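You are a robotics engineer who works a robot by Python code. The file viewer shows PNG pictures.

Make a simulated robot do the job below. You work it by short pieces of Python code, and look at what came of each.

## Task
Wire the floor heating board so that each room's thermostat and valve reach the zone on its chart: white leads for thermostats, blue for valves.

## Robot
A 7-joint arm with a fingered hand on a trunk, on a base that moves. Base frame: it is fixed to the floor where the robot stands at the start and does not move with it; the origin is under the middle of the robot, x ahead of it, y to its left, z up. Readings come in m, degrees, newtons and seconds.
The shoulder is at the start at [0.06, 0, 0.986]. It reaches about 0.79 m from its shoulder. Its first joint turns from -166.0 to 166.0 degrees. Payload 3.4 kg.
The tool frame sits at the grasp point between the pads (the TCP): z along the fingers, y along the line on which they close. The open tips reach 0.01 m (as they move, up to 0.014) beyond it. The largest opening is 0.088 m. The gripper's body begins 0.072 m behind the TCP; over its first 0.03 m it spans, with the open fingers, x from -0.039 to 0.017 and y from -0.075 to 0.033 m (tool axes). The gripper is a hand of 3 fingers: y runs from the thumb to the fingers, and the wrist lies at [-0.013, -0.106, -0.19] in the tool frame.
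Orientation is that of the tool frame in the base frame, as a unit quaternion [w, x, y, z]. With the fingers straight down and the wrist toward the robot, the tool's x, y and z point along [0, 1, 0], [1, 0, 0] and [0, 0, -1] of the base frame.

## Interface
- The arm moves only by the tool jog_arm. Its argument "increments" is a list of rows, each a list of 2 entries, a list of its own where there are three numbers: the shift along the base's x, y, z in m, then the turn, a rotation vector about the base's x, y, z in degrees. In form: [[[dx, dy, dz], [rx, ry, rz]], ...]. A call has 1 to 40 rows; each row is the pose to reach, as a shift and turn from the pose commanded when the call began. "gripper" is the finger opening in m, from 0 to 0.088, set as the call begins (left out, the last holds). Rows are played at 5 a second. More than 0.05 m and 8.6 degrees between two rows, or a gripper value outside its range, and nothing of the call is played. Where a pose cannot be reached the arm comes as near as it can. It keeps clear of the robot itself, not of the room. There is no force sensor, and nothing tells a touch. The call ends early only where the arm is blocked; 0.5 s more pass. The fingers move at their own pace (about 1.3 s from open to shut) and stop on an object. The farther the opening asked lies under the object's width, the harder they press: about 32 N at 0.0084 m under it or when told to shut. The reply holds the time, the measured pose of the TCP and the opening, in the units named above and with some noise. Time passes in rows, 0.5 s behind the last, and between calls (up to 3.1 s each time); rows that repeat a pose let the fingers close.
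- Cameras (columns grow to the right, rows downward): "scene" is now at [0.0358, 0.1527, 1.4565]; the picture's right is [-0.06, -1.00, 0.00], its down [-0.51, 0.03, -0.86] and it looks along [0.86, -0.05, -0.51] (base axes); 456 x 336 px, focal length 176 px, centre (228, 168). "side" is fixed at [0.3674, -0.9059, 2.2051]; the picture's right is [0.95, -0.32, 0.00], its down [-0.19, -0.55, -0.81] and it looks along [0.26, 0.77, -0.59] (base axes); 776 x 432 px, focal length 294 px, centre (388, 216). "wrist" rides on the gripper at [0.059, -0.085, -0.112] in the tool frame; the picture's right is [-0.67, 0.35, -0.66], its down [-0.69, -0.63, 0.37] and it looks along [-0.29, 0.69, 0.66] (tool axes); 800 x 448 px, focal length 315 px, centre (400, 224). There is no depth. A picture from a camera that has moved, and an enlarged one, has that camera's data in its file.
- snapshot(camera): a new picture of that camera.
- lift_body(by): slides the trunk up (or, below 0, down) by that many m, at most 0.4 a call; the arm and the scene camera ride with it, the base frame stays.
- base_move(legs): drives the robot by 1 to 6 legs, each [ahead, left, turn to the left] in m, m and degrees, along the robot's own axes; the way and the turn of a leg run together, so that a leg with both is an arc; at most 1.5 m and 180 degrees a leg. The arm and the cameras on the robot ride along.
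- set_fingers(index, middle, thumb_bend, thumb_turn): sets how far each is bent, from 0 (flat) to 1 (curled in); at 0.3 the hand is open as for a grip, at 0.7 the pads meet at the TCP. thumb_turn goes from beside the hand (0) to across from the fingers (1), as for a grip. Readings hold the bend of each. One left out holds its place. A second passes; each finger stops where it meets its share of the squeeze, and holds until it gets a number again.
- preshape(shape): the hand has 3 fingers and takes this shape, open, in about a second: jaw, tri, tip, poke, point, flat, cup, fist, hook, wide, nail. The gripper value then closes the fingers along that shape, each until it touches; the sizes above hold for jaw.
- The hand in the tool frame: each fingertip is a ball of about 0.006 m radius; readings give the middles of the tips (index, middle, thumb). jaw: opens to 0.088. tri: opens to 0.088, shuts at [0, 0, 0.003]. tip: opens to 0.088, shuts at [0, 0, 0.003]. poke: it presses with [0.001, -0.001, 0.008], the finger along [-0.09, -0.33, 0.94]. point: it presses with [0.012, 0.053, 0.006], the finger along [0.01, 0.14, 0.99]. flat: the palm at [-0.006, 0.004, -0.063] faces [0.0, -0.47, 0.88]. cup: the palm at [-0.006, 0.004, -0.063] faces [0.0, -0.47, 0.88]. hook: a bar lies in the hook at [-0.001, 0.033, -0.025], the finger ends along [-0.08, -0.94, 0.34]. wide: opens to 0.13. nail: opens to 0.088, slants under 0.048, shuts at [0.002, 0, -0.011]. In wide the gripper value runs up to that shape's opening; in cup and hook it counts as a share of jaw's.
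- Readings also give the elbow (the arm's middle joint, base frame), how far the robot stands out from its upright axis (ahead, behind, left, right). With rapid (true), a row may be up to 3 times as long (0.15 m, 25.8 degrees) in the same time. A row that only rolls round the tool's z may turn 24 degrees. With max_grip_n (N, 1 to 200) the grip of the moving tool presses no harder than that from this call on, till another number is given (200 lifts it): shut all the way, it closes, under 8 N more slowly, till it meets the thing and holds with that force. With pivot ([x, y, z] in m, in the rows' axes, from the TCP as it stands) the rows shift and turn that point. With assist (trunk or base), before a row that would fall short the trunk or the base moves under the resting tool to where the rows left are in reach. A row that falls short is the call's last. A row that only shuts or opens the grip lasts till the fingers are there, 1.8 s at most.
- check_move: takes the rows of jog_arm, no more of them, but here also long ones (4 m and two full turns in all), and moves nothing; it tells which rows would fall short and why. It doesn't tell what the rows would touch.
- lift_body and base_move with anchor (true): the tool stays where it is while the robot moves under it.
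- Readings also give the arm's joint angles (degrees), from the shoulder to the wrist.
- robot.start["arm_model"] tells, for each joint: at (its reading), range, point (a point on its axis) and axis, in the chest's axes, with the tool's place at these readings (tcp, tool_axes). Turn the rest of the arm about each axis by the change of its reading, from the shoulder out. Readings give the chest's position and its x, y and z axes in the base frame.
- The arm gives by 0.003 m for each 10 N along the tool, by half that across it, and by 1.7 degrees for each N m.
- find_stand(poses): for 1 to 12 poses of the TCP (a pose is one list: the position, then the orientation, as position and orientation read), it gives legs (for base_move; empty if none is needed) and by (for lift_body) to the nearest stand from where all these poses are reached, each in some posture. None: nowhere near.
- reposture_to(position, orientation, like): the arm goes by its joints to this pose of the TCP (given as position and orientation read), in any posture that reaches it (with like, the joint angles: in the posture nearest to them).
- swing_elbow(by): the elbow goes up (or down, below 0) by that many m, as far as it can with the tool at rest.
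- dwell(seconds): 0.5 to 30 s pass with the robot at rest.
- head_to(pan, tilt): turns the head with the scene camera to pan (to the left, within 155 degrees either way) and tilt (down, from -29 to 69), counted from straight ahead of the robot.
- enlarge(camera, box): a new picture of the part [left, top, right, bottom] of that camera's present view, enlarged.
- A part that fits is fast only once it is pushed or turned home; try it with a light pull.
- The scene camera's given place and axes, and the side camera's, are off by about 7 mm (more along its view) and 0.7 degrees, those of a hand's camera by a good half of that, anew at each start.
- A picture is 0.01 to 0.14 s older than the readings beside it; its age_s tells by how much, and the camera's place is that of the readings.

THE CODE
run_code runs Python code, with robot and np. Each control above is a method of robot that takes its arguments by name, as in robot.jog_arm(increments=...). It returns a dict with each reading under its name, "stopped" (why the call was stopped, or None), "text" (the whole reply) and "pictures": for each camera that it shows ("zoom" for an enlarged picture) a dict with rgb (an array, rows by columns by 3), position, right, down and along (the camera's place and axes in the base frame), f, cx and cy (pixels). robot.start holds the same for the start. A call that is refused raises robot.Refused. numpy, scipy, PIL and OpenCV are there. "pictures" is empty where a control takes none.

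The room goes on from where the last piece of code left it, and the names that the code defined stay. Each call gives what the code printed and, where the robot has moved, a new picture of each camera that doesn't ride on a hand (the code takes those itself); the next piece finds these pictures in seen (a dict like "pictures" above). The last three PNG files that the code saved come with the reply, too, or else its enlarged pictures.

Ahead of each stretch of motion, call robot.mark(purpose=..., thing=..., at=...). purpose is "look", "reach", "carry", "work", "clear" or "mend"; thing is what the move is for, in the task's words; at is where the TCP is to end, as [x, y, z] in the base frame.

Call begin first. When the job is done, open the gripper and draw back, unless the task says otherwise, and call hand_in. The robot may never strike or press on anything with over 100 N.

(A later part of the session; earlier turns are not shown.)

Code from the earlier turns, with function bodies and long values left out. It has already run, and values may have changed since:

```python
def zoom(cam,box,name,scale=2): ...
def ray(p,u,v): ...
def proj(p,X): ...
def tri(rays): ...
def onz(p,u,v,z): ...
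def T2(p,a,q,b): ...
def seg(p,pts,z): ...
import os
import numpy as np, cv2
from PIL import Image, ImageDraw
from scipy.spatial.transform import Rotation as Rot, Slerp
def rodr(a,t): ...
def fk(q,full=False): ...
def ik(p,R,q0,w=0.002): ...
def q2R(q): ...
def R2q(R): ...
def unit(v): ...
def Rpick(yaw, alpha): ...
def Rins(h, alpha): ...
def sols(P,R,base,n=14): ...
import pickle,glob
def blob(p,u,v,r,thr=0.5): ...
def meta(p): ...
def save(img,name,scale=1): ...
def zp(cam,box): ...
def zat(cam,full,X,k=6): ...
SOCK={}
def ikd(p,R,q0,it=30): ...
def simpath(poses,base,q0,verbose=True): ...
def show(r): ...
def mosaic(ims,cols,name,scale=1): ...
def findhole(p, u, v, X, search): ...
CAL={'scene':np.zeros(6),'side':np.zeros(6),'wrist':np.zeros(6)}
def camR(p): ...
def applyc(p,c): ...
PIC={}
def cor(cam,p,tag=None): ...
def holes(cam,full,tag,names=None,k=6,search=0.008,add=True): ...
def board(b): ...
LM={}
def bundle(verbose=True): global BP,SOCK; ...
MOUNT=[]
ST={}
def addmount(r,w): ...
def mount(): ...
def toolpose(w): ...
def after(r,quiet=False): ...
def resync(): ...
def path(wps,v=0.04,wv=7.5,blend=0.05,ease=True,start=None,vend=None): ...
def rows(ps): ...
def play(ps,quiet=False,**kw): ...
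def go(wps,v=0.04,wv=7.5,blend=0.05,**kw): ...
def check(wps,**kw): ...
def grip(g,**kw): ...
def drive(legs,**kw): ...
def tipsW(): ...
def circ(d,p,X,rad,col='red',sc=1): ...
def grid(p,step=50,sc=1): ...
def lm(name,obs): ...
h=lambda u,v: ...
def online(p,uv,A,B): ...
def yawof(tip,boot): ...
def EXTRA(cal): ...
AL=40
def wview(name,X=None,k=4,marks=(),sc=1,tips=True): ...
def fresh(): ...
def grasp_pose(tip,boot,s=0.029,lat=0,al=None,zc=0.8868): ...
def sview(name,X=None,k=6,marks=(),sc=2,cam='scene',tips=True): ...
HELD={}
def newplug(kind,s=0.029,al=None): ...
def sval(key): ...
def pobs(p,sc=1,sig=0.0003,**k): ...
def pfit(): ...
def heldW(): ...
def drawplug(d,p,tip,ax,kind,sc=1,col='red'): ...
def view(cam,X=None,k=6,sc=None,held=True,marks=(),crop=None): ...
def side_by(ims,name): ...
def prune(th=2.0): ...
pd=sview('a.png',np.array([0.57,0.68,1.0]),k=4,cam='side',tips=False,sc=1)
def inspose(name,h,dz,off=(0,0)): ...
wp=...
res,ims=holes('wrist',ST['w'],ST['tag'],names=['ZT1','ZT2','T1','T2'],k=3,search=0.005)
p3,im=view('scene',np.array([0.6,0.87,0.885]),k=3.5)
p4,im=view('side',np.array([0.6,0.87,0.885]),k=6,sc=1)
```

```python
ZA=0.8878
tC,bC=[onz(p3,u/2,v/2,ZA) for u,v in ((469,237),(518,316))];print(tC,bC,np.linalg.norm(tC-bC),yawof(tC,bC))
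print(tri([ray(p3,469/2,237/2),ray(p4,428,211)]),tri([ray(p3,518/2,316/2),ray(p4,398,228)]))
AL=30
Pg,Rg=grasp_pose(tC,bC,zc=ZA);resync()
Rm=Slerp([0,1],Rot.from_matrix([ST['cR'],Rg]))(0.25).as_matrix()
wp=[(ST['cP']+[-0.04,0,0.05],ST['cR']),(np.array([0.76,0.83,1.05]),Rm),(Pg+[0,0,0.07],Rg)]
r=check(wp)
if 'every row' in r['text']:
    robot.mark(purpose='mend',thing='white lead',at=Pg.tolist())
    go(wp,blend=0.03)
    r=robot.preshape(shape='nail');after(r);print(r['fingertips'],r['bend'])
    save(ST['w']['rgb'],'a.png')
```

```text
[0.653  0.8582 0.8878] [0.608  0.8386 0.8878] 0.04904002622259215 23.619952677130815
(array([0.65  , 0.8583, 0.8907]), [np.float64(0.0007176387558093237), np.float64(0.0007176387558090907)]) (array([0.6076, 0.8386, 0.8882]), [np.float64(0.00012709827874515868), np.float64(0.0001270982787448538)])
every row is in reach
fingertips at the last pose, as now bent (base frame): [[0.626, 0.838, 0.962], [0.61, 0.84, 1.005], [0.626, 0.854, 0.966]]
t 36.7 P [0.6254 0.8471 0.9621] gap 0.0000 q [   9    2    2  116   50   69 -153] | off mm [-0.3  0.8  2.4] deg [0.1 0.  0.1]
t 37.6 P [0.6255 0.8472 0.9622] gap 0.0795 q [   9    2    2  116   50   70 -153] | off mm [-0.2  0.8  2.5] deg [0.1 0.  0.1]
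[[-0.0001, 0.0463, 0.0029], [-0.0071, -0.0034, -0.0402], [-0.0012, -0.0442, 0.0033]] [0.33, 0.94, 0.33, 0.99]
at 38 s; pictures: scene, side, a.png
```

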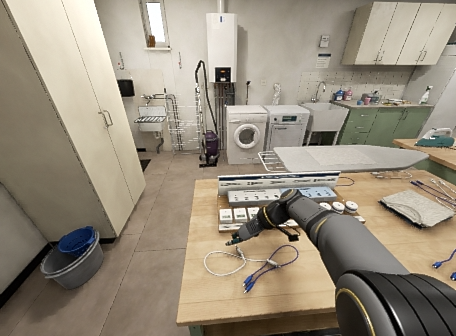

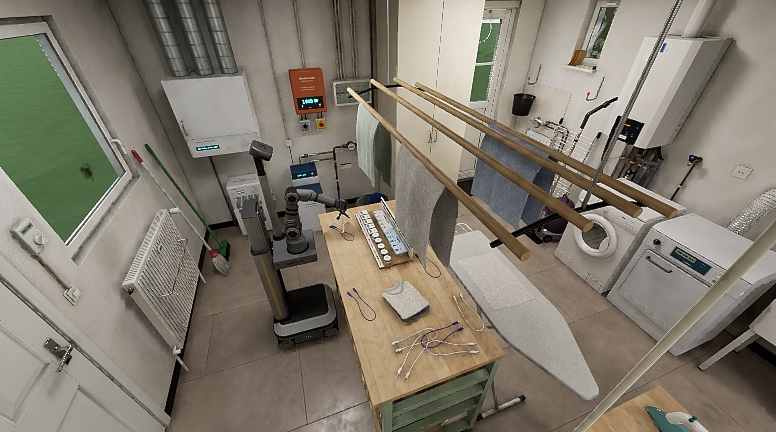

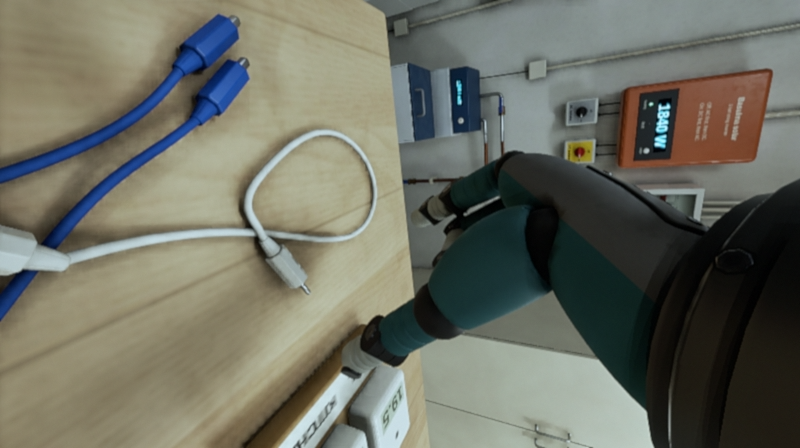

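```python
resync()
robot.mark(purpose='reach',thing='white lead',at=Pg.tolist())
go([(Pg+[0,0,0.018],Rg)],v=0.009,gripper=0.024);print(ST['r']['fingertips'],ST['r']['bend'],tipsW())
G=(tipsW()[0]+tipsW()[2])/2
ps,a=view('scene',G,crop=(220,200),sc=3.5);pw,b=view('wrist',G-[0,0,0.012],k=4);a.save('a.png');b.save('b.png')
```

```text
t 39.7 P [0.6261 0.8465 0.907 ] gap 0.0246 q [   9    7    3  120   54   63 -161] | off mm [ 0.4  0.2 -0.7] deg [ 0.   0.1 -0.1]
[[0.0012, 0.0174, -0.0109], [-0.0069, -0.0027, -0.0392], [0.0009, -0.0186, -0.0122]] [0.7, 0.93, 0.5, 1.0] [array([0.6132, 0.8599, 0.9158]), array([0.6147, 0.8386, 0.9444]), array([0.6272, 0.8267, 0.9171])]
at 40 s; pictures: scene, side, a.png, b.png
```

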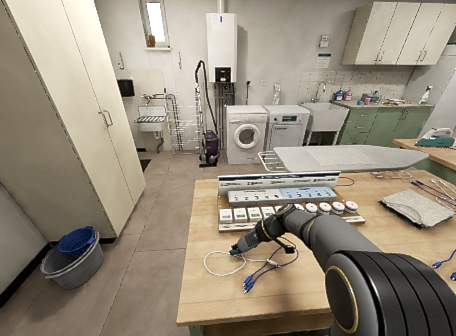

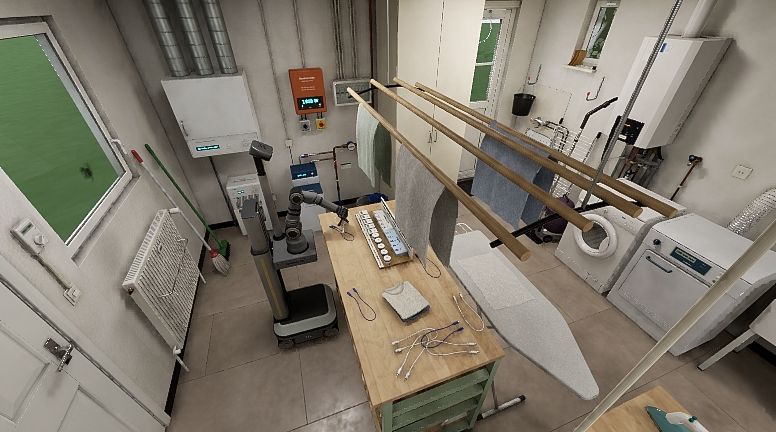

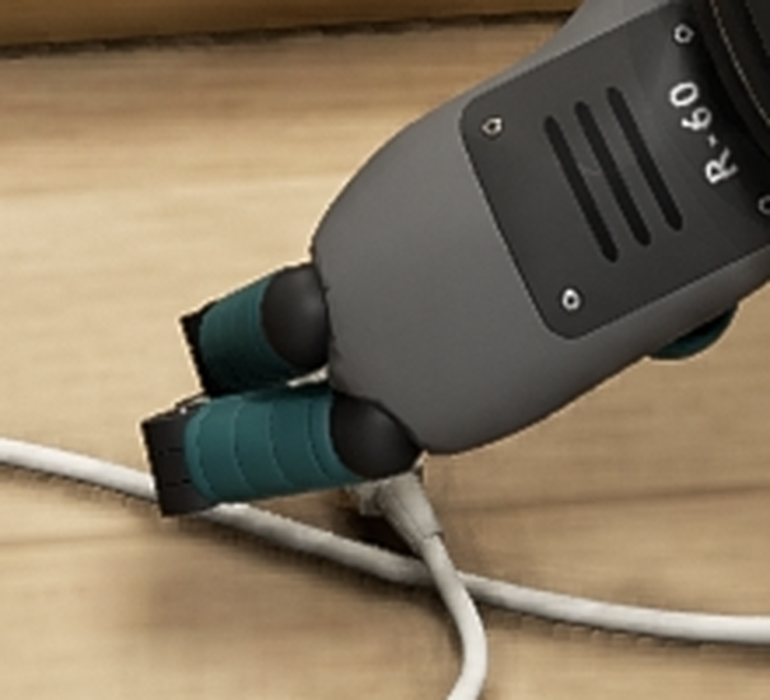

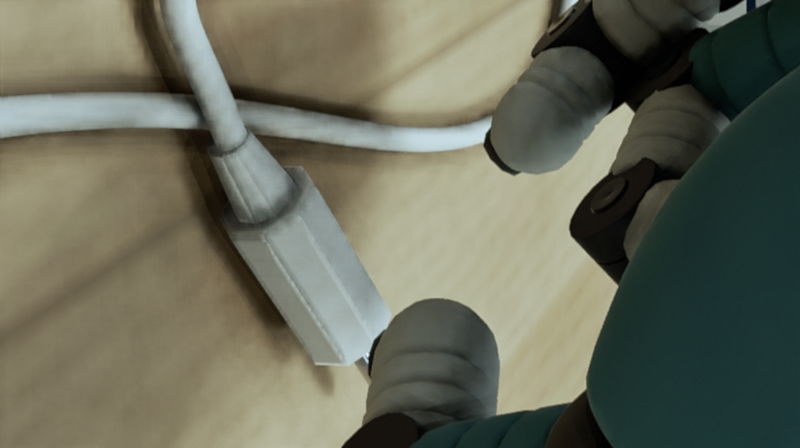

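```python
b1=onz(pw,230,141,ZA+0.0005);r1=onz(pw,264,203,ZA+0.0004);print(b1,r1,bC,r1+unit(tC-bC)*0.04,tC)
GC=np.array([0.001,-0.0005,-0.0115])
tC2=tC+(b1-bC)*[1,1,0]*0.7;bC2=b1
Pg,Rg=grasp_pose(tC2,bC2,s=0.029,zc=ZA-0.0005);resync()
go([(Pg,Rg)],v=0.01);print(ST['r']['fingertips'],tipsW())
grip(0.0,max_grip_n=5);print(ST['r']['fingertips'],tipsW())
pw,a=view('wrist',ST['P']+ST['R']@GC,k=6)
robot.mark(purpose='carry',thing='white lead',at=[0.877,0.835,0.945])
go([(ST['cP']+[0,0,0.04],Rg)],v=0.01);print(ST['r']['fingertips'])
pw,b=view('wrist',ST['P']+ST['R']@GC,k=6);side_by([a,b],'a.png')
```

```text
[0.607  0.8335 0.8883] [0.6168 0.8385 0.8882] [0.608  0.8386 0.8878] [0.6535 0.8546 0.8882] [0.653  0.8582 0.8878]
t 41.3 P [0.6313 0.846  0.8798] gap 0.0254 q [   9   12    3  120   55   62 -166] | off mm [-0.4  0.3  1.9] deg [0.2 0.1 0.2]
[[0.0007, 0.0188, -0.0112], [-0.0069, -0.0027, -0.0392], [0.0009, -0.0186, -0.0122]] [array([0.6177, 0.8603, 0.8892]), array([0.6202, 0.8376, 0.9171]), array([0.6331, 0.8262, 0.8898])]
t 45.8 P [0.6315 0.846  0.8795] gap 0.0165 q [   9   12    3  120   55   62 -166] | off mm [-0.3  0.4  1.6] deg [0.2 0.  0.2]
[[0.0031, 0.0175, -0.0113], [-0.0069, -0.0029, -0.0443], [0.0026, -0.0068, -0.0133]] [array([0.6165, 0.8583, 0.8878]), array([0.6181, 0.8363, 0.9213]), array([0.6263, 0.836 , 0.8897])]
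t 47.5 P [0.6322 0.8468 0.9191] gap 0.0148 q [   9    8    3  117   52   66 -160] | off mm [0.4 1.1 1.2] deg [0.  0.1 0.1]
[[0.0019, 0.0153, -0.0111], [-0.0066, -0.0022, -0.0476], [0.0026, -0.0068, -0.0133]]
at 47 s; pictures: scene, side, a.png
```

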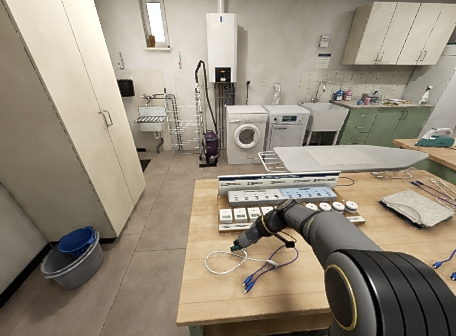

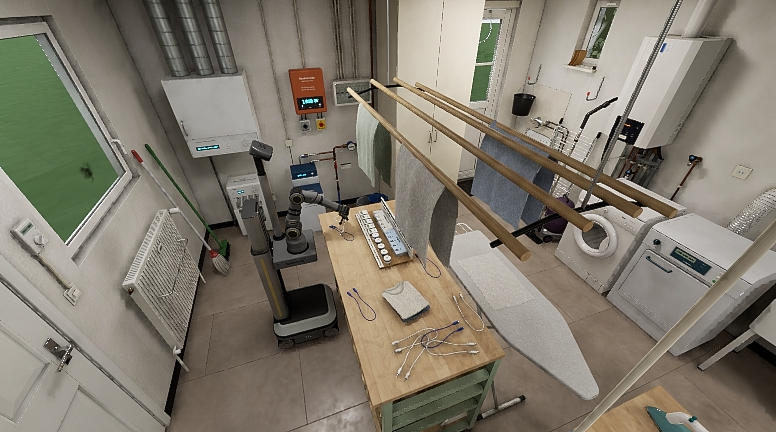

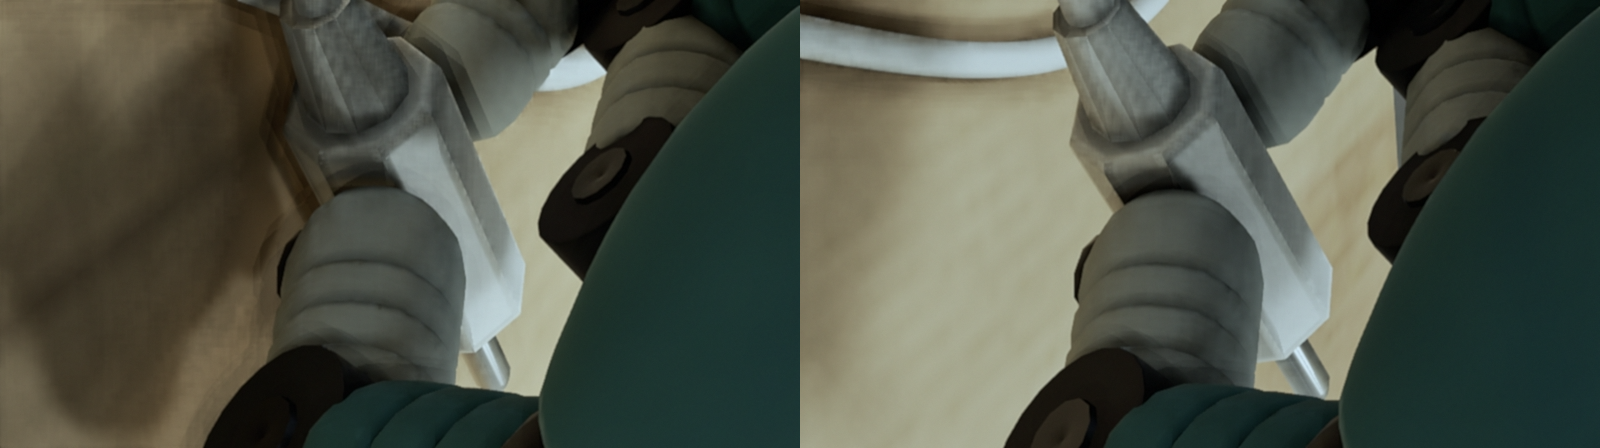

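```python
fresh();newplug('w')
pw,b=view('wrist',ST['P']+ST['R']@GC+[0,0,0.0],k=4.5,sc=1.5,held=False);b.save('a.png')
ps,a=view('scene',ST['P']+ST['R']@GC,crop=(160,160),sc=4,held=False);pd,c=view('side',ST['P']+ST['R']@GC,crop=(120,120),sc=5,held=False);side_by([a,c],'b.png')
```

```text
at 47 s; pictures: a.png, b.png
```

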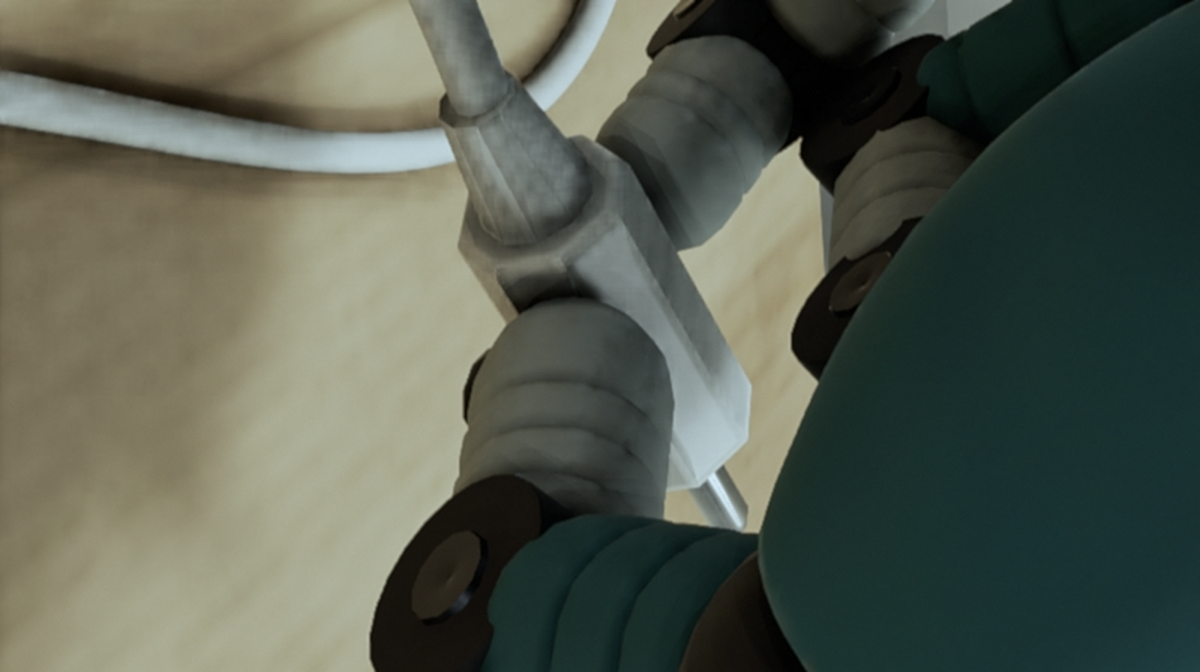

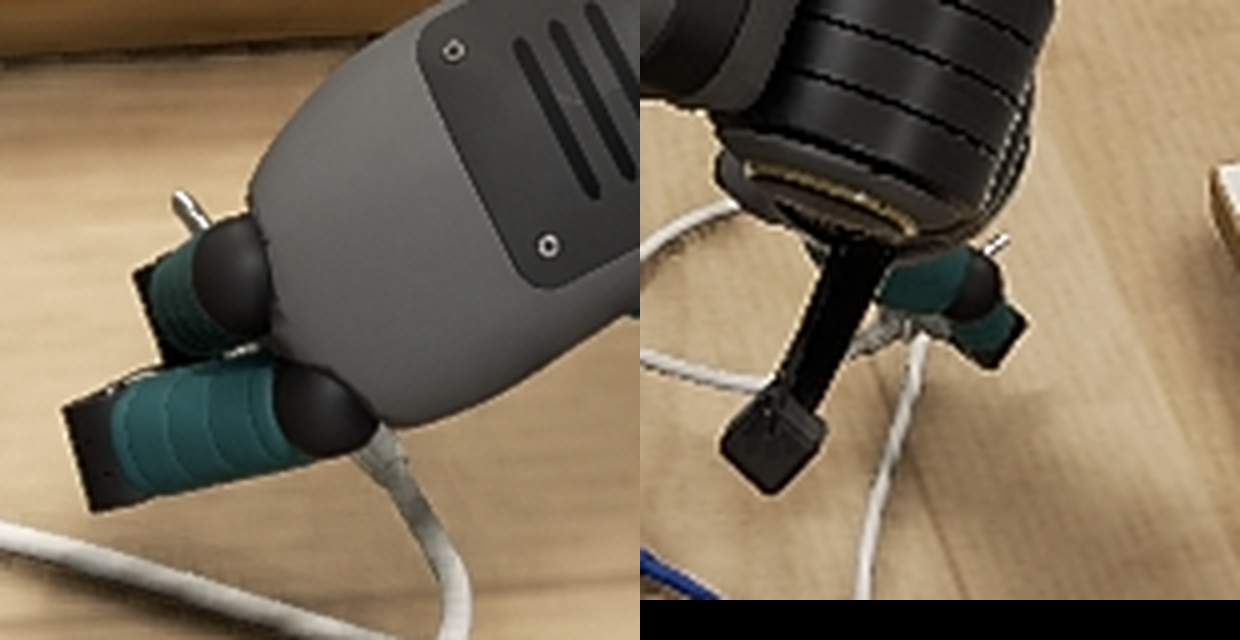

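```python
pobs(pw,1.5,boot=(479,99),rear=(541,204));pobs(pw,1.5,sig=0.0006,tip=(737,529));pobs(ps,4,tip=(176,192));pobs(ps,4,sig=0.0008,boot=(392,475));pobs(pd,5,sig=0.001,tip=(369,237));pfit()
pw,b=view('wrist',k=4.5);b.save('a.png');print(heldW())
resync()
R0=ST['cR'];R1=Rins(70,AL);print(np.degrees(Rot.from_matrix(R1@R0.T).as_rotvec()))
sl=Slerp([0,1],Rot.from_matrix([R0,R1]))
for s in np.linspace(0,1,6): print(sl(s).as_matrix()@HELD['d'], sl(s).as_matrix()[:,2])
```

```text
tip(tool) mm [-23.8   6.9   1.7] sd [0.2 0.3 0.5] side 7.9 pitch 5.1 deg s 29.6 res [-0.  -0.5 -0.8 -2.  -1.3 -1.8 -0.8 -1.8  1.3 -2.9  1.6  0.5 -1.7 -0.8  0.2  1.7  0.4]
(array([0.6487, 0.8622, 0.9295]), array([0.8356, 0.5425, 0.0867]))
[  73.5529   80.6186 -100.9474]
[0.8356 0.5425 0.0867] [ 0.4514  0.2134 -0.8664]
[ 0.9738  0.2147 -0.0743] [ 0.2912  0.3121 -0.9043]
[ 0.9402 -0.077  -0.3318] [ 0.1751  0.461  -0.8699]
[ 0.7436 -0.2557 -0.6178] [ 0.1338  0.621  -0.7723]
[ 0.4356 -0.2746 -0.8572] [ 0.178   0.7499 -0.6371]
[ 0.0975 -0.1285 -0.9869] [ 0.2962  0.8138 -0.5   ]
at 47 s; pictures: a.png
```

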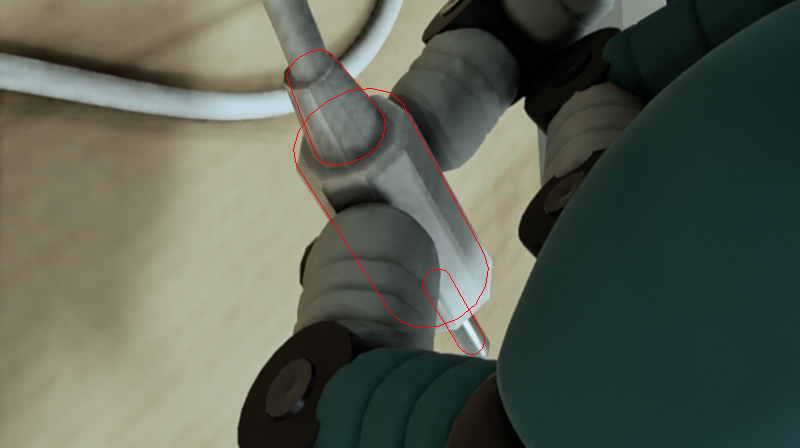

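```python
wp=[(np.array([0.63,0.83,1.10]),sl(0.55).as_matrix()),(np.array([0.61,0.80,1.27]),R1)]
r=check(wp)
if 'every row' in r['text']:
    go(wp,blend=0.04);print(ST['r']['fingertips'])
    pw,b=view('wrist',k=4.5);ps,a=view('scene',crop=(160,200),sc=3);side_by([a,b],'a.png')
```

```text
every row is in reach
fingertips at the last pose, as now bent (base frame): [[0.621, 0.785, 1.276], [0.592, 0.756, 1.287], [0.599, 0.791, 1.277]]
t 52.4 P [0.6096 0.8001 1.2675] gap 0.0000 q [ 28 -26   3 100  56  66  12] | off mm [-0.4  0.1 -2.5] deg [-0.1 -0.1  0.2]
[[0.0032, 0.0046, -0.0101], [-0.0069, -0.0027, -0.0476], [0.002, -0.0027, -0.0116]]
at 52 s; pictures: scene, side, a.png
```

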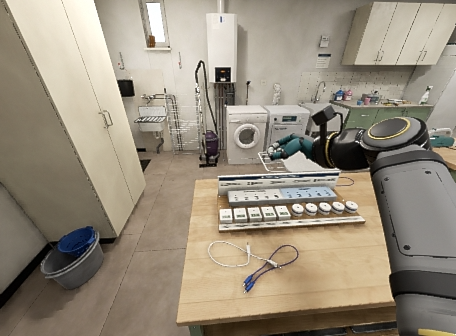

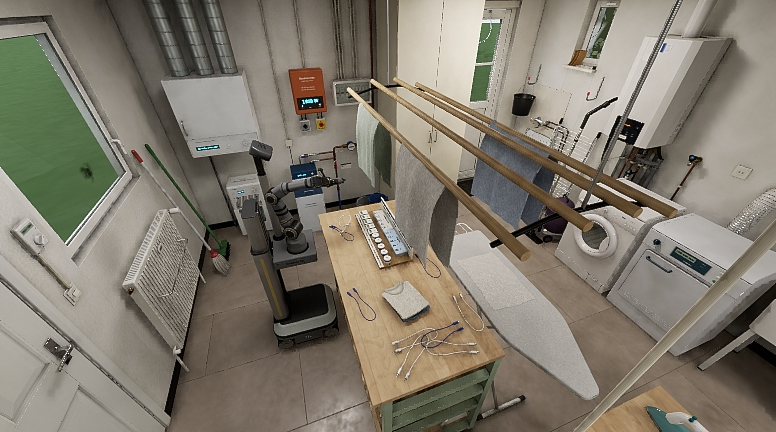

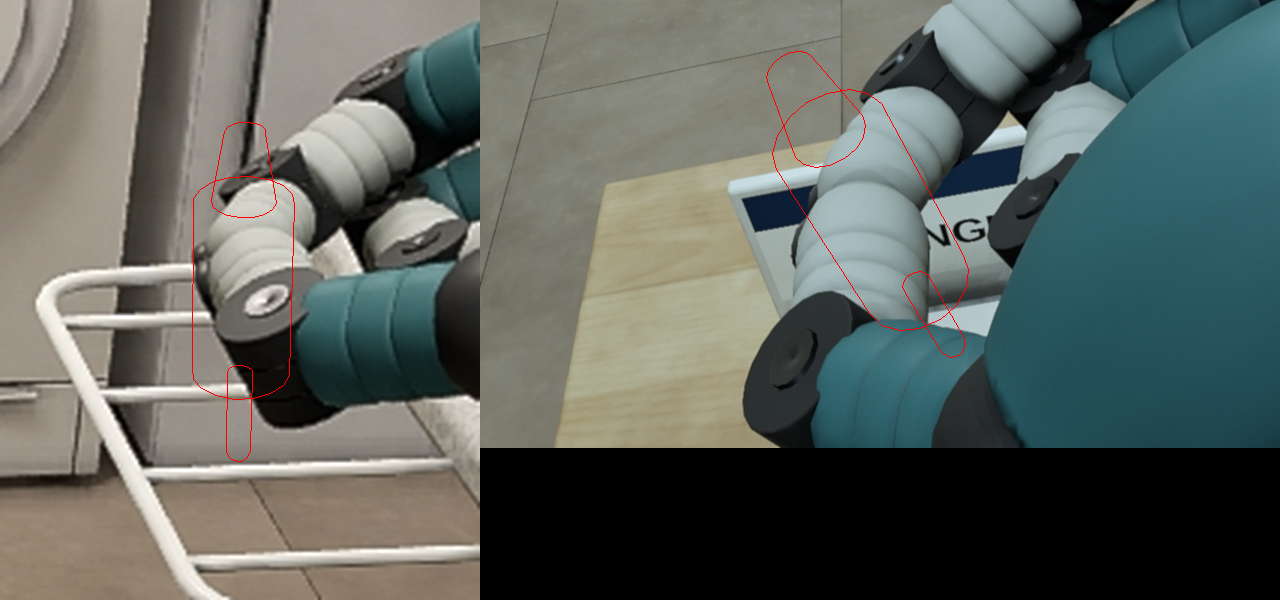

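```python
HELD.clear()
fs=sorted(glob.glob('*'));print(len(fs));print([f for f in fs if 'wrist' in f])
print([f for f in fs if not f.endswith('png')])
im=Image.open([f for f in fs if 'wrist' in f and f.endswith('png')][-1]);print(im.info)
```

```text
12
[]
['lib0.py', 'lib1.py', 'lib2.py', 'lib3.py', 'lib4.py', 'now.json', 'pics', 'printed.txt']
Traceback (most recent call last):
  File "code43", line 4, in <module>
    im=Image.open([f for f in fs if 'wrist' in f and f.endswith('png')][-1]);print(im.info)
                  ~~~~~~~~~~~~~~~~~~~~~~~~~~~~~~~~~~~~~~~~~~~~~~~~~~~~~^^^^
IndexError: list index out of range
at 52 s; pictures: none, as the robot has not moved
```

```python
fs=sorted(glob.glob('pics/*'));print(len(fs));print([os.path.basename(f) for f in fs[-130:]])
```

```text
362
['118_scene.json', '118_scene.png', '118_side.json', '118_side.png', '119_wrist.json', '119_wrist.png', '120_scene.json', '120_scene.png', '121_zoom.json', '121_zoom.png', '122_zoom.json', '122_zoom.png', '123_zoom.json', '123_zoom.png', '124_zoom.json', '124_zoom.png', '125_zoom.json', '125_zoom.png', '126_zoom.json', '126_zoom.png', '127_zoom.json', '127_zoom.png', '128_zoom.json', '128_zoom.png', '129_zoom.json', '129_zoom.png', '130_zoom.json', '130_zoom.png', '131_zoom.json', '131_zoom.png', '132_zoom.json', '132_zoom.png', '133_zoom.json', '133_zoom.png', '134_zoom.json', '134_zoom.png', '135_zoom.json', '135_zoom.png', '136_zoom.json', '136_zoom.png', '139_scene.json', '139_scene.png', '139_side.json', '139_side.png', '141_wrist.json', '141_wrist.png', '142_scene.json', '142_scene.png', '143_scene.json', '143_scene.png', '143_side.json', '143_side.png', '144_wrist.json', '144_wrist.png', '145_scene.json', '145_scene.png', '146_zoom.json', '146_zoom.png', '147_zoom.json', '147_zoom.png',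 '148_zoom.json', '148_zoom.png', '151_wrist.json', '151_wrist.png', '152_scene.json', '152_scene.png', '154_wrist.json', '154_wrist.png', '155_scene.json', '155_scene.png', '156_scene.json', '156_scene.png', '156_side.json', '156_side.png', '158_wrist.json', '158_wrist.png', '159_scene.json', '159_scene.png', '160_zoom.json', '160_zoom.png', '161_zoom.json', '161_zoom.png', '162_scene.json', '162_scene.png', '162_side.json', '162_side.png', '164_wrist.json', '164_wrist.png', '165_scene.json', '165_scene.png', '167_wrist.json', '167_wrist.png', '168_scene.json', '168_scene.png', '169_zoom.json', '169_zoom.png', '171_wrist.json', '171_wrist.png', '172_scene.json', '172_scene.png', '173_zoom.json', '173_zoom.png', '174_scene.json', '174_scene.png', '174_side.json', '174_side.png', '175_wrist.json', '175_wrist.png', '176_scene.json', '176_scene.png', '177_zoom.json', '177_zoom.png', '178_zoom.json', '178_zoom.png', '179_zoom.json', '179_zoom.png', '180_zoom.json', '180_zoom.png', '183_wrist.json', '183_wrist.png', '184_scene.json', '184_scene.png', '185_zoom.json', '185_zoom.png', '186_zoom.json', '186_zoom.png', '187_scene.json', '187_scene.png', '187_side.json', '187_side.png']
at 52 s; pictures: none, as the robot has not moved
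```

```python
ws=[f for f in fs if f.endswith('wrist.png')];print([os.path.basename(f)[:3] for f in ws])
ims=[]
for f in ws:
    n=int(os.path.basename(f)[:3])
    if 95<n<120:
        im=Image.open(f).crop((340,205,460,325)).resize((360,360),Image.BICUBIC);d=ImageDraw.Draw(im);d.text((5,5),str(n),fill='red')
        for k in range(0,360,60): d.line([k,0,k,360],fill=(255,255,0));d.line([0,k,360,k],fill=(255,255,0))
        ims.append(im)
mosaic(ims,4,'a.png')
fresh();p3,im=view('scene',np.array([0.6,0.85,0.885]),k=3.5);im.save('b.png')
```

```text
['000', '028', '029', '030', '034', '048', '060', '068', '072', '076', '079', '082', '085', '091', '095', '099', '105', '110', '116', '119', '141', '144', '151', '154', '158', '164', '167', '171', '175', '183']
at 52 s; pictures: a.png, b.png
```

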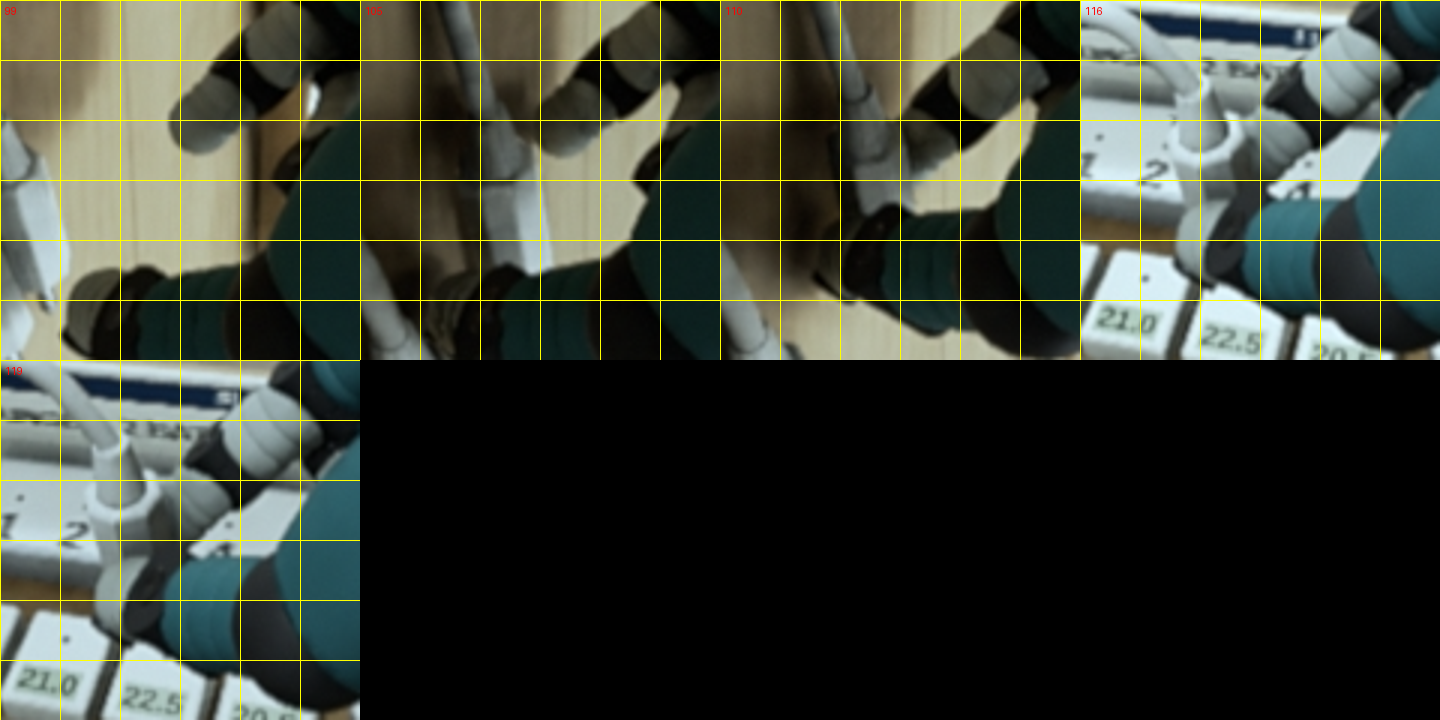

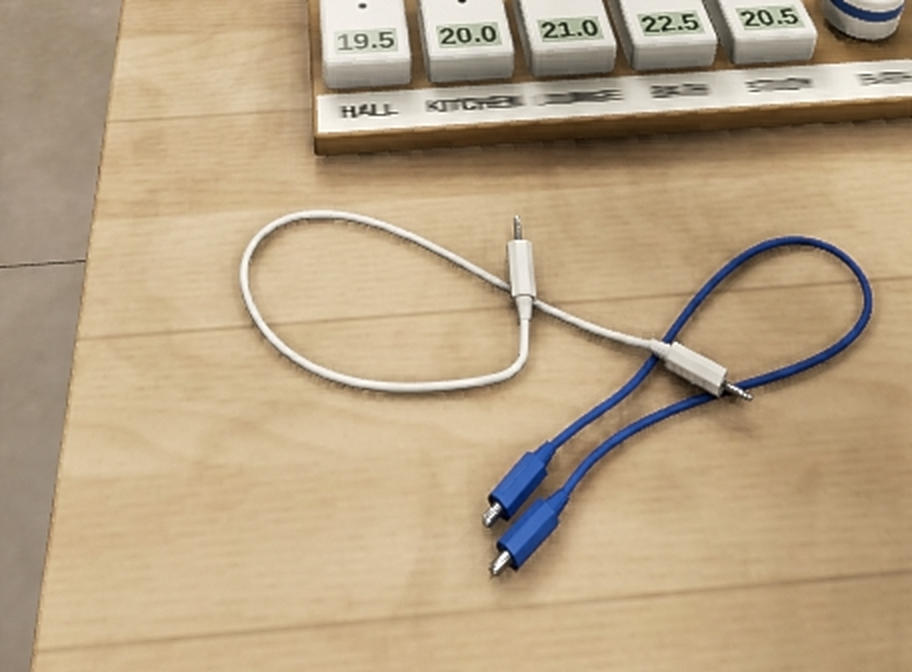

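```python
X=onz(p3,700/2,370/2,0.891)
ps,a=view('scene',X,crop=(160,130),sc=5);pd,c=view('side',X,crop=(130,110),sc=6);side_by([a,c],'a.png')
```

```text
at 52 s; pictures: a.png
```

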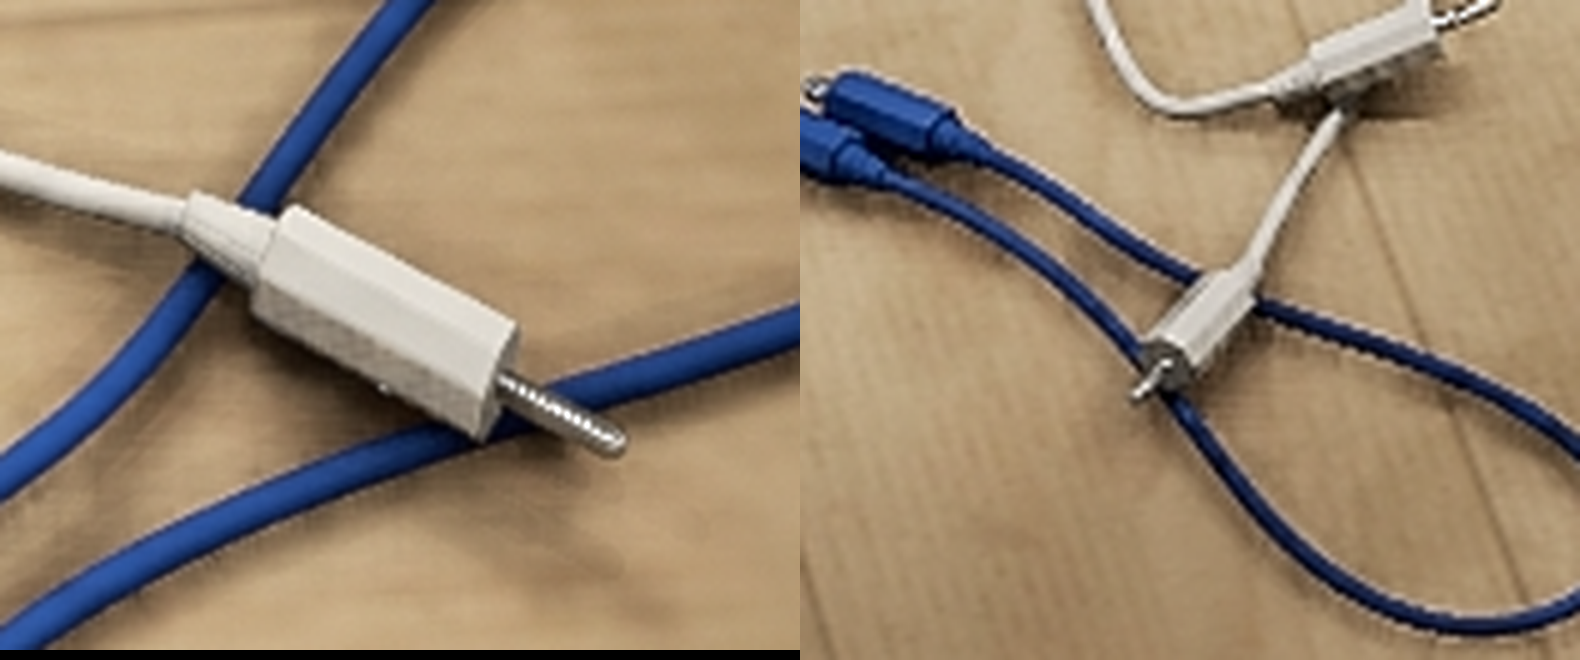

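```python
tB,e1=tri([ray(ps,626/5,447/5),ray(pd,333/6,403/6)]);bB,e2=tri([ray(ps,186/5,217/5),ray(pd,452/6,264/6)])
print(tB,e1,bB,e2,np.linalg.norm(tB-bB),yawof(tB,bB))
d=unit((tB-bB)*[1,1,0]);yl=np.array([-d[1],d[0],0])
for nm,pts in (('s1',[(410,0),(300,140),(200,290),(110,395),(0,478)]),('s2',[(800,322),(600,388),(400,447),(200,520),(0,645)])):
    for uv in pts:
        X=onz(ps,uv[0]/5,uv[1]/5,0.8838);print(nm,'s %.1f lat %.1f'%(((tB-X)@d)*1e3,((X-tB)@yl)*1e3))
AL=40;GC=np.array([0.0005,0,0.0027])
Pg,Rg=grasp_pose(tB,bB,zc=0.8878);resync()
wp=[(Pg+[0,0.02,0.12],Rg),(Pg+[0,0,0.03],Rg)]
check(wp)
```

```text
[0.5571 0.7208 0.8929] [np.float64(0.00015272127997911458), np.float64(0.00015272127997898485)] [0.5878 0.7601 0.8894] [np.float64(0.0005492970502723811), np.float64(0.0005492970502725401)] 0.05003097487977901 -128.0502302488541
s1 s 39.8 lat 42.5
s1 s 43.5 lat 19.0
s1 s 45.7 lat -3.8
s1 s 48.9 lat -20.3
s1 s 54.8 lat -35.3
s2 s -10.1 lat 30.3
s2 s 5.4 lat 10.7
s2 s 20.8 lat -7.8
s2 s 35.3 lat -27.3
s2 s 47.2 lat -51.2
every row is in reach
fingertips at the last pose, as now bent (base frame): [[0.585, 0.747, 0.928], [0.588, 0.764, 0.962], [0.579, 0.752, 0.929]]
at 52 s; pictures: scene, side
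```

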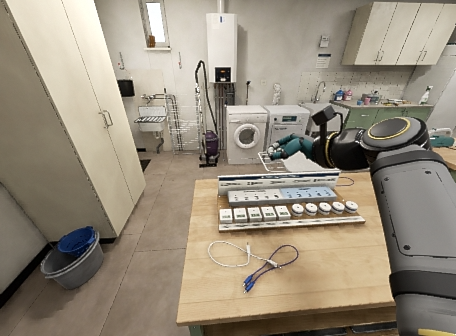

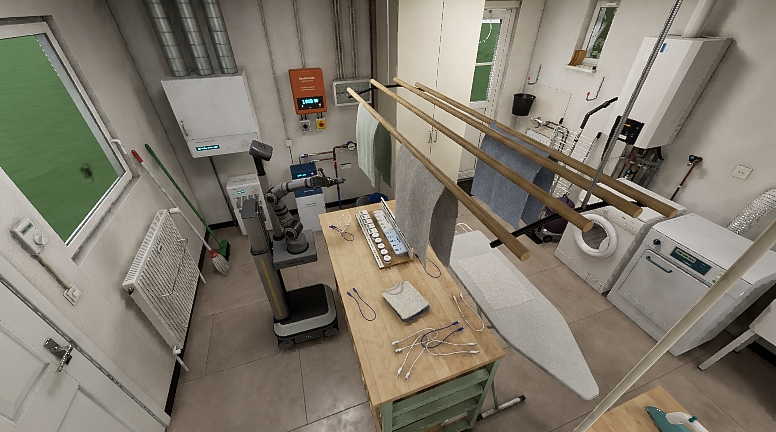

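```python
Pg,Rg=grasp_pose(tB,bB,s=0.034,zc=0.8876)
robot.mark(purpose='mend',thing='white lead',at=Pg.tolist())
r=robot.preshape(shape='tip');after(r);resync()
go([(Pg+[0,0.02,0.12],Rg),(Pg+[0,0,0.025],Rg)],gripper=0.022);print(ST['r']['fingertips'],ST['r']['bend'])
def lying(p,tip,boot,kind,im,sc=1): drawplug(ImageDraw.Draw(im),p,tip,unit(tip-boot),kind,sc)
pw,b=view('wrist',(tB+bB)/2+[0,0,0.008],k=3.5);lying(pw,tB,bB,'w',b);b.save('a.png')
```

```text
t 53.3 P [0.6097 0.7997 1.268 ] gap 0.0775 q [ 28 -26   3 100  56  66  12] | off mm [ 0.1 -0.3  0.5] deg [ 0. -0.  0.]
t 57.4 P [0.5754 0.7496 0.9165] gap 0.0211 q [ 84 -33  99 120 -22  60  52] | off mm [-3.4  0.9  1.5] deg [-0.2 -0.2 -0.5]
[[-0.0003, 0.0157, 0.0041], [-0.0075, -0.0034, -0.0398], [-0.0001, -0.0188, 0.0017]] [0.59, 0.93, 0.59, 1.0]
at 57 s; pictures: scene, side, a.png
```

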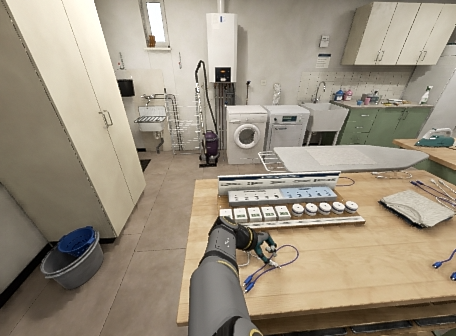

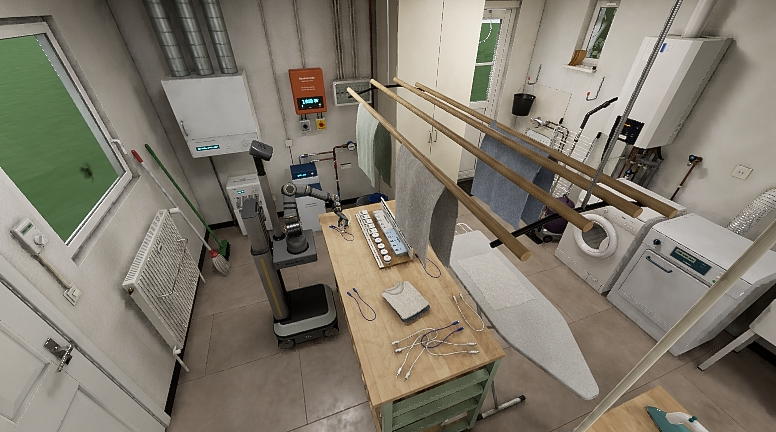

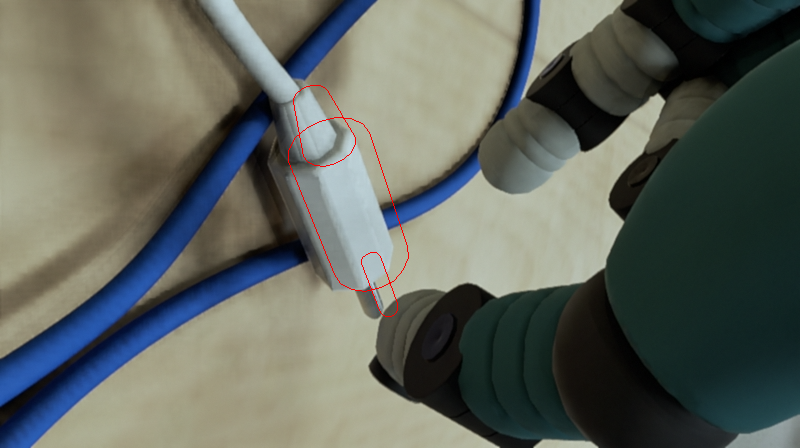

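```python
print(ST['P'],fresh(),ST['cP'])
pw,b=view('wrist',(tB+bB)/2+[0,0,0.008],k=3.5);lying(pw,tB,bB,'w',b);ps,a=view('scene',(tB+bB)/2+[0,0,0.015],crop=(200,150),sc=3);lying(ps,tB,bB,'w',a,3)
d=ImageDraw.Draw(a)
for x in tipsW()[::2]: circ(d,ps,x,0.0055,'yellow',3)
d=ImageDraw.Draw(b)
for x in tipsW()[::2]: circ(d,pw,x,0.0055,'yellow',1)
side_by([a,b],'a.png')
```

```text
[0.5754 0.7496 0.9165] [0.5754 0.7496 0.9165] [0.5788 0.7487 0.915 ]
at 57 s; pictures: a.png
```

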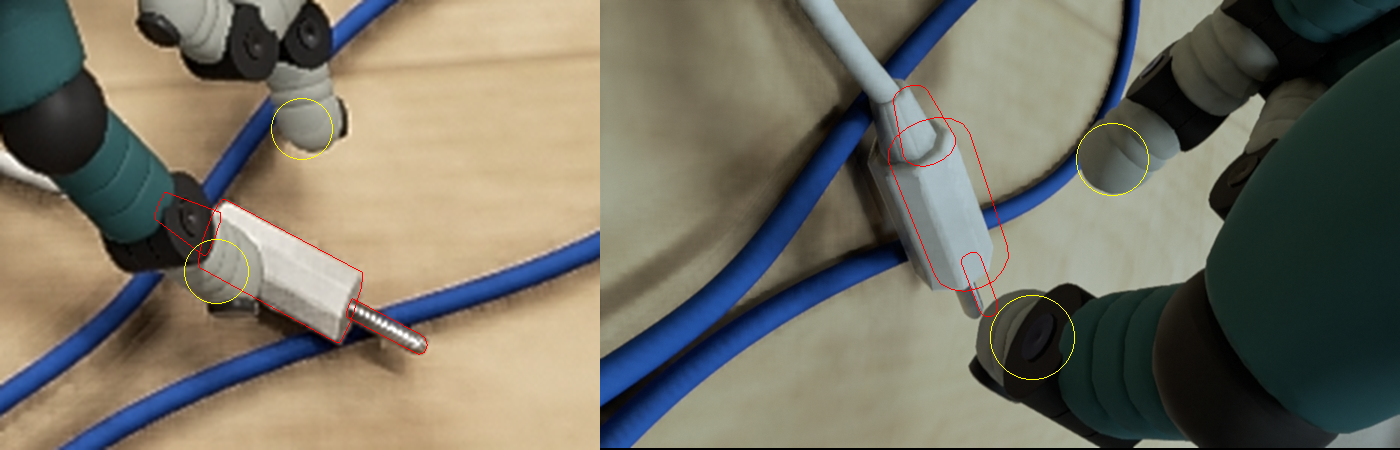

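```python
def raw(cam,p,tag):
    # undo the correction of a corrected picture
    c=CAL[cam]+(PIC.get((cam,tag),0) if tag is not None else 0);R=camR(p)@Rot.from_rotvec(c[3:]).as_matrix().T
    q=meta(p);q['position']=p['position']-R@c[:3];q['right'],q['down'],q['along']=R.T;return q
t=ST['tag']
lm('B2_t',[('wrist',t,raw('wrist',pw,t),(377,318)),('scene',t,raw('scene',ps,t),(427/3,349/3)),('side',0,raw('side',pd,None),(333/6,403/6))])
lm('B2_b',[('wrist',t,raw('wrist',pw,t),(288,94)),('side',0,raw('side',pd,None),(452/6,264/6))])
e=bundle();print(e[-5:],LM['B2_t'],LM['B2_b'],EXTRA(np.array([CAL['scene'],CAL['side'],CAL['wrist']])))
print(np.array([m[0] for m in MOUNT]).std(0),mount()[0])
```

```text
board [ 0.8805  0.6206  0.0188 -0.095  -0.107   0.9319  0.9259  0.94    0.046   0.059   0.123  -0.123   0.15   -0.15  ] 
 sd [0.0007 0.0003 0.0006 0.0001 0.0002 0.0004 0.0004 0.0004 0.     0.     0.0001 0.0001 0.0001 0.0001]
scene mm [-1.7  3.2  9.1] deg [ 0.09 -0.37 -0.3 ] sd [0.5 0.8 0.8] [0.06 0.03 0.02]
side mm [-5.1  0.2  7.9] deg [ 0.11 -0.09 -0.02] sd [1.9 1.9 2. ] [0.05 0.05 0.06]
wrist mm [-1.3  3.2 -5.7] deg [-0.44 -0.39  0.09] sd [0.3 0.4 0.7] [0.03 0.04 0.03]
('scene', 0) 24 rms 0.11 max 0.51 [ 0. -0. -0.] [-0.    0.   -0.01]
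('scene', 1) 13 rms 0.25 max 0.81 [ 0. -0.  0.] [0.01 0.   0.  ]
('scene', 27) 1 rms 1.38 max 1.74 [-0.   0.1 -0. ] [-0.01 -0.    0.  ]
('wrist', 1) 17 rms 0.73 max 2.58 [-0.1 -0.  -0. ] [ 0.01 -0.01  0.01]
('wrist', 13) 7 rms 0.08 max 0.20 [0.1 0.  0. ] [-0.01  0.01 -0.01]
('wrist', 15) 1 rms 0.10 max 0.13 [-0.1  0.  -0. ] [-0. -0.  0.]
('wrist', 2) 4 rms 1.38 max 1.98 [ 0.   0.1 -0. ] [-0.  0. -0.]
('wrist', 27) 2 rms 2.23 max 3.72 [ 0.1 -0.1  0. ] [ 0.  0. -0.]
side rms 0.41
[[ 3.7162 -2.405 ]
 [-0.9006  1.7371]
 [-0.2791  0.7244]
 [ 0.1986 -0.5221]
 [-0.7469  0.2371]] [0.5563 0.7213 0.8915] [0.5875 0.7629 0.8875] [ 1.064  -1.7724  0.2053 -2.708 ]
[0.0008 0.0007 0.0005] [ 0.0594 -0.0852 -0.1119]
at 57 s; pictures: none, as the robot has not moved
```

```python
tB,bB=LM['B2_t'],LM['B2_b']
GC=np.array([0.0003,-0.0008,0.003])
Pg,Rg=grasp_pose(tB,bB,s=0.033,zc=0.8872);resync()
robot.mark(purpose='reach',thing='white lead',at=Pg.tolist())
go([(Pg,Rg)],v=0.01);print(ST['r']['fingertips'],tipsW())
GP=lambda: ST['P']+ST['R']@GC
_,a=view('wrist',GP(),k=6,crop=(450,448))
grip(0.0,max_grip_n=8);print(ST['r']['fingertips'],tipsW())
_,b=view('wrist',GP(),k=6,crop=(450,448));_,s1_=view('scene',GP(),crop=(150,112),sc=4)
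robot.mark(purpose='carry',thing='white lead',at=[0.877,0.835,0.945])
go([(ST['cP']+[0,0,0.025],Rg)],v=0.008);print(ST['r']['fingertips'])
_,c=view('wrist',GP(),k=6,crop=(450,448));_,s2_=view('scene',GP(),crop=(150,112),sc=4);side_by([a,b,c],'a.png');side_by([s1_,s2_],'b.png')
```

```text
t 58.8 P [0.5804 0.7475 0.8902] gap 0.0212 q [ 87 -36 103 122 -21  55  53] | off mm [ 2.7 -1.1  0.6] deg [ 0.2 -0.2  0.2]
[[-0.0003, 0.0157, 0.0041], [-0.0075, -0.0034, -0.0398], [-0.0013, -0.0197, 0.0015]] [array([0.5913, 0.7359, 0.8873]), array([0.5894, 0.7654, 0.9256]), array([0.5634, 0.7577, 0.8899])]
t 60.5 P [0.58   0.7471 0.8899] gap 0.0028 q [ 87 -36 103 122 -21  55  53] | off mm [ 2.3 -1.5  0.2] deg [ 0.2 -0.2  0.3]
[[0.0002, 0.0048, 0.0042], [-0.0074, -0.0037, -0.0452], [-0.0022, -0.0143, 0.0033]] [array([0.5824, 0.7422, 0.8865]), array([0.5909, 0.768 , 0.9293]), array([0.5663, 0.7526, 0.8887])]
t 62.2 P [0.5804 0.7475 0.9149] gap 0.0002 q [ 83 -33  98 121 -23  58  51] | off mm [ 2.6 -1.1  0.2] deg [ 0.2 -0.2  0.2]
[[0.0006, 0.0037, 0.0033], [-0.0079, -0.0016, -0.0472], [-0.0027, -0.0162, 0.0035]]
at 62 s; pictures: scene, side, a.png, b.png
```

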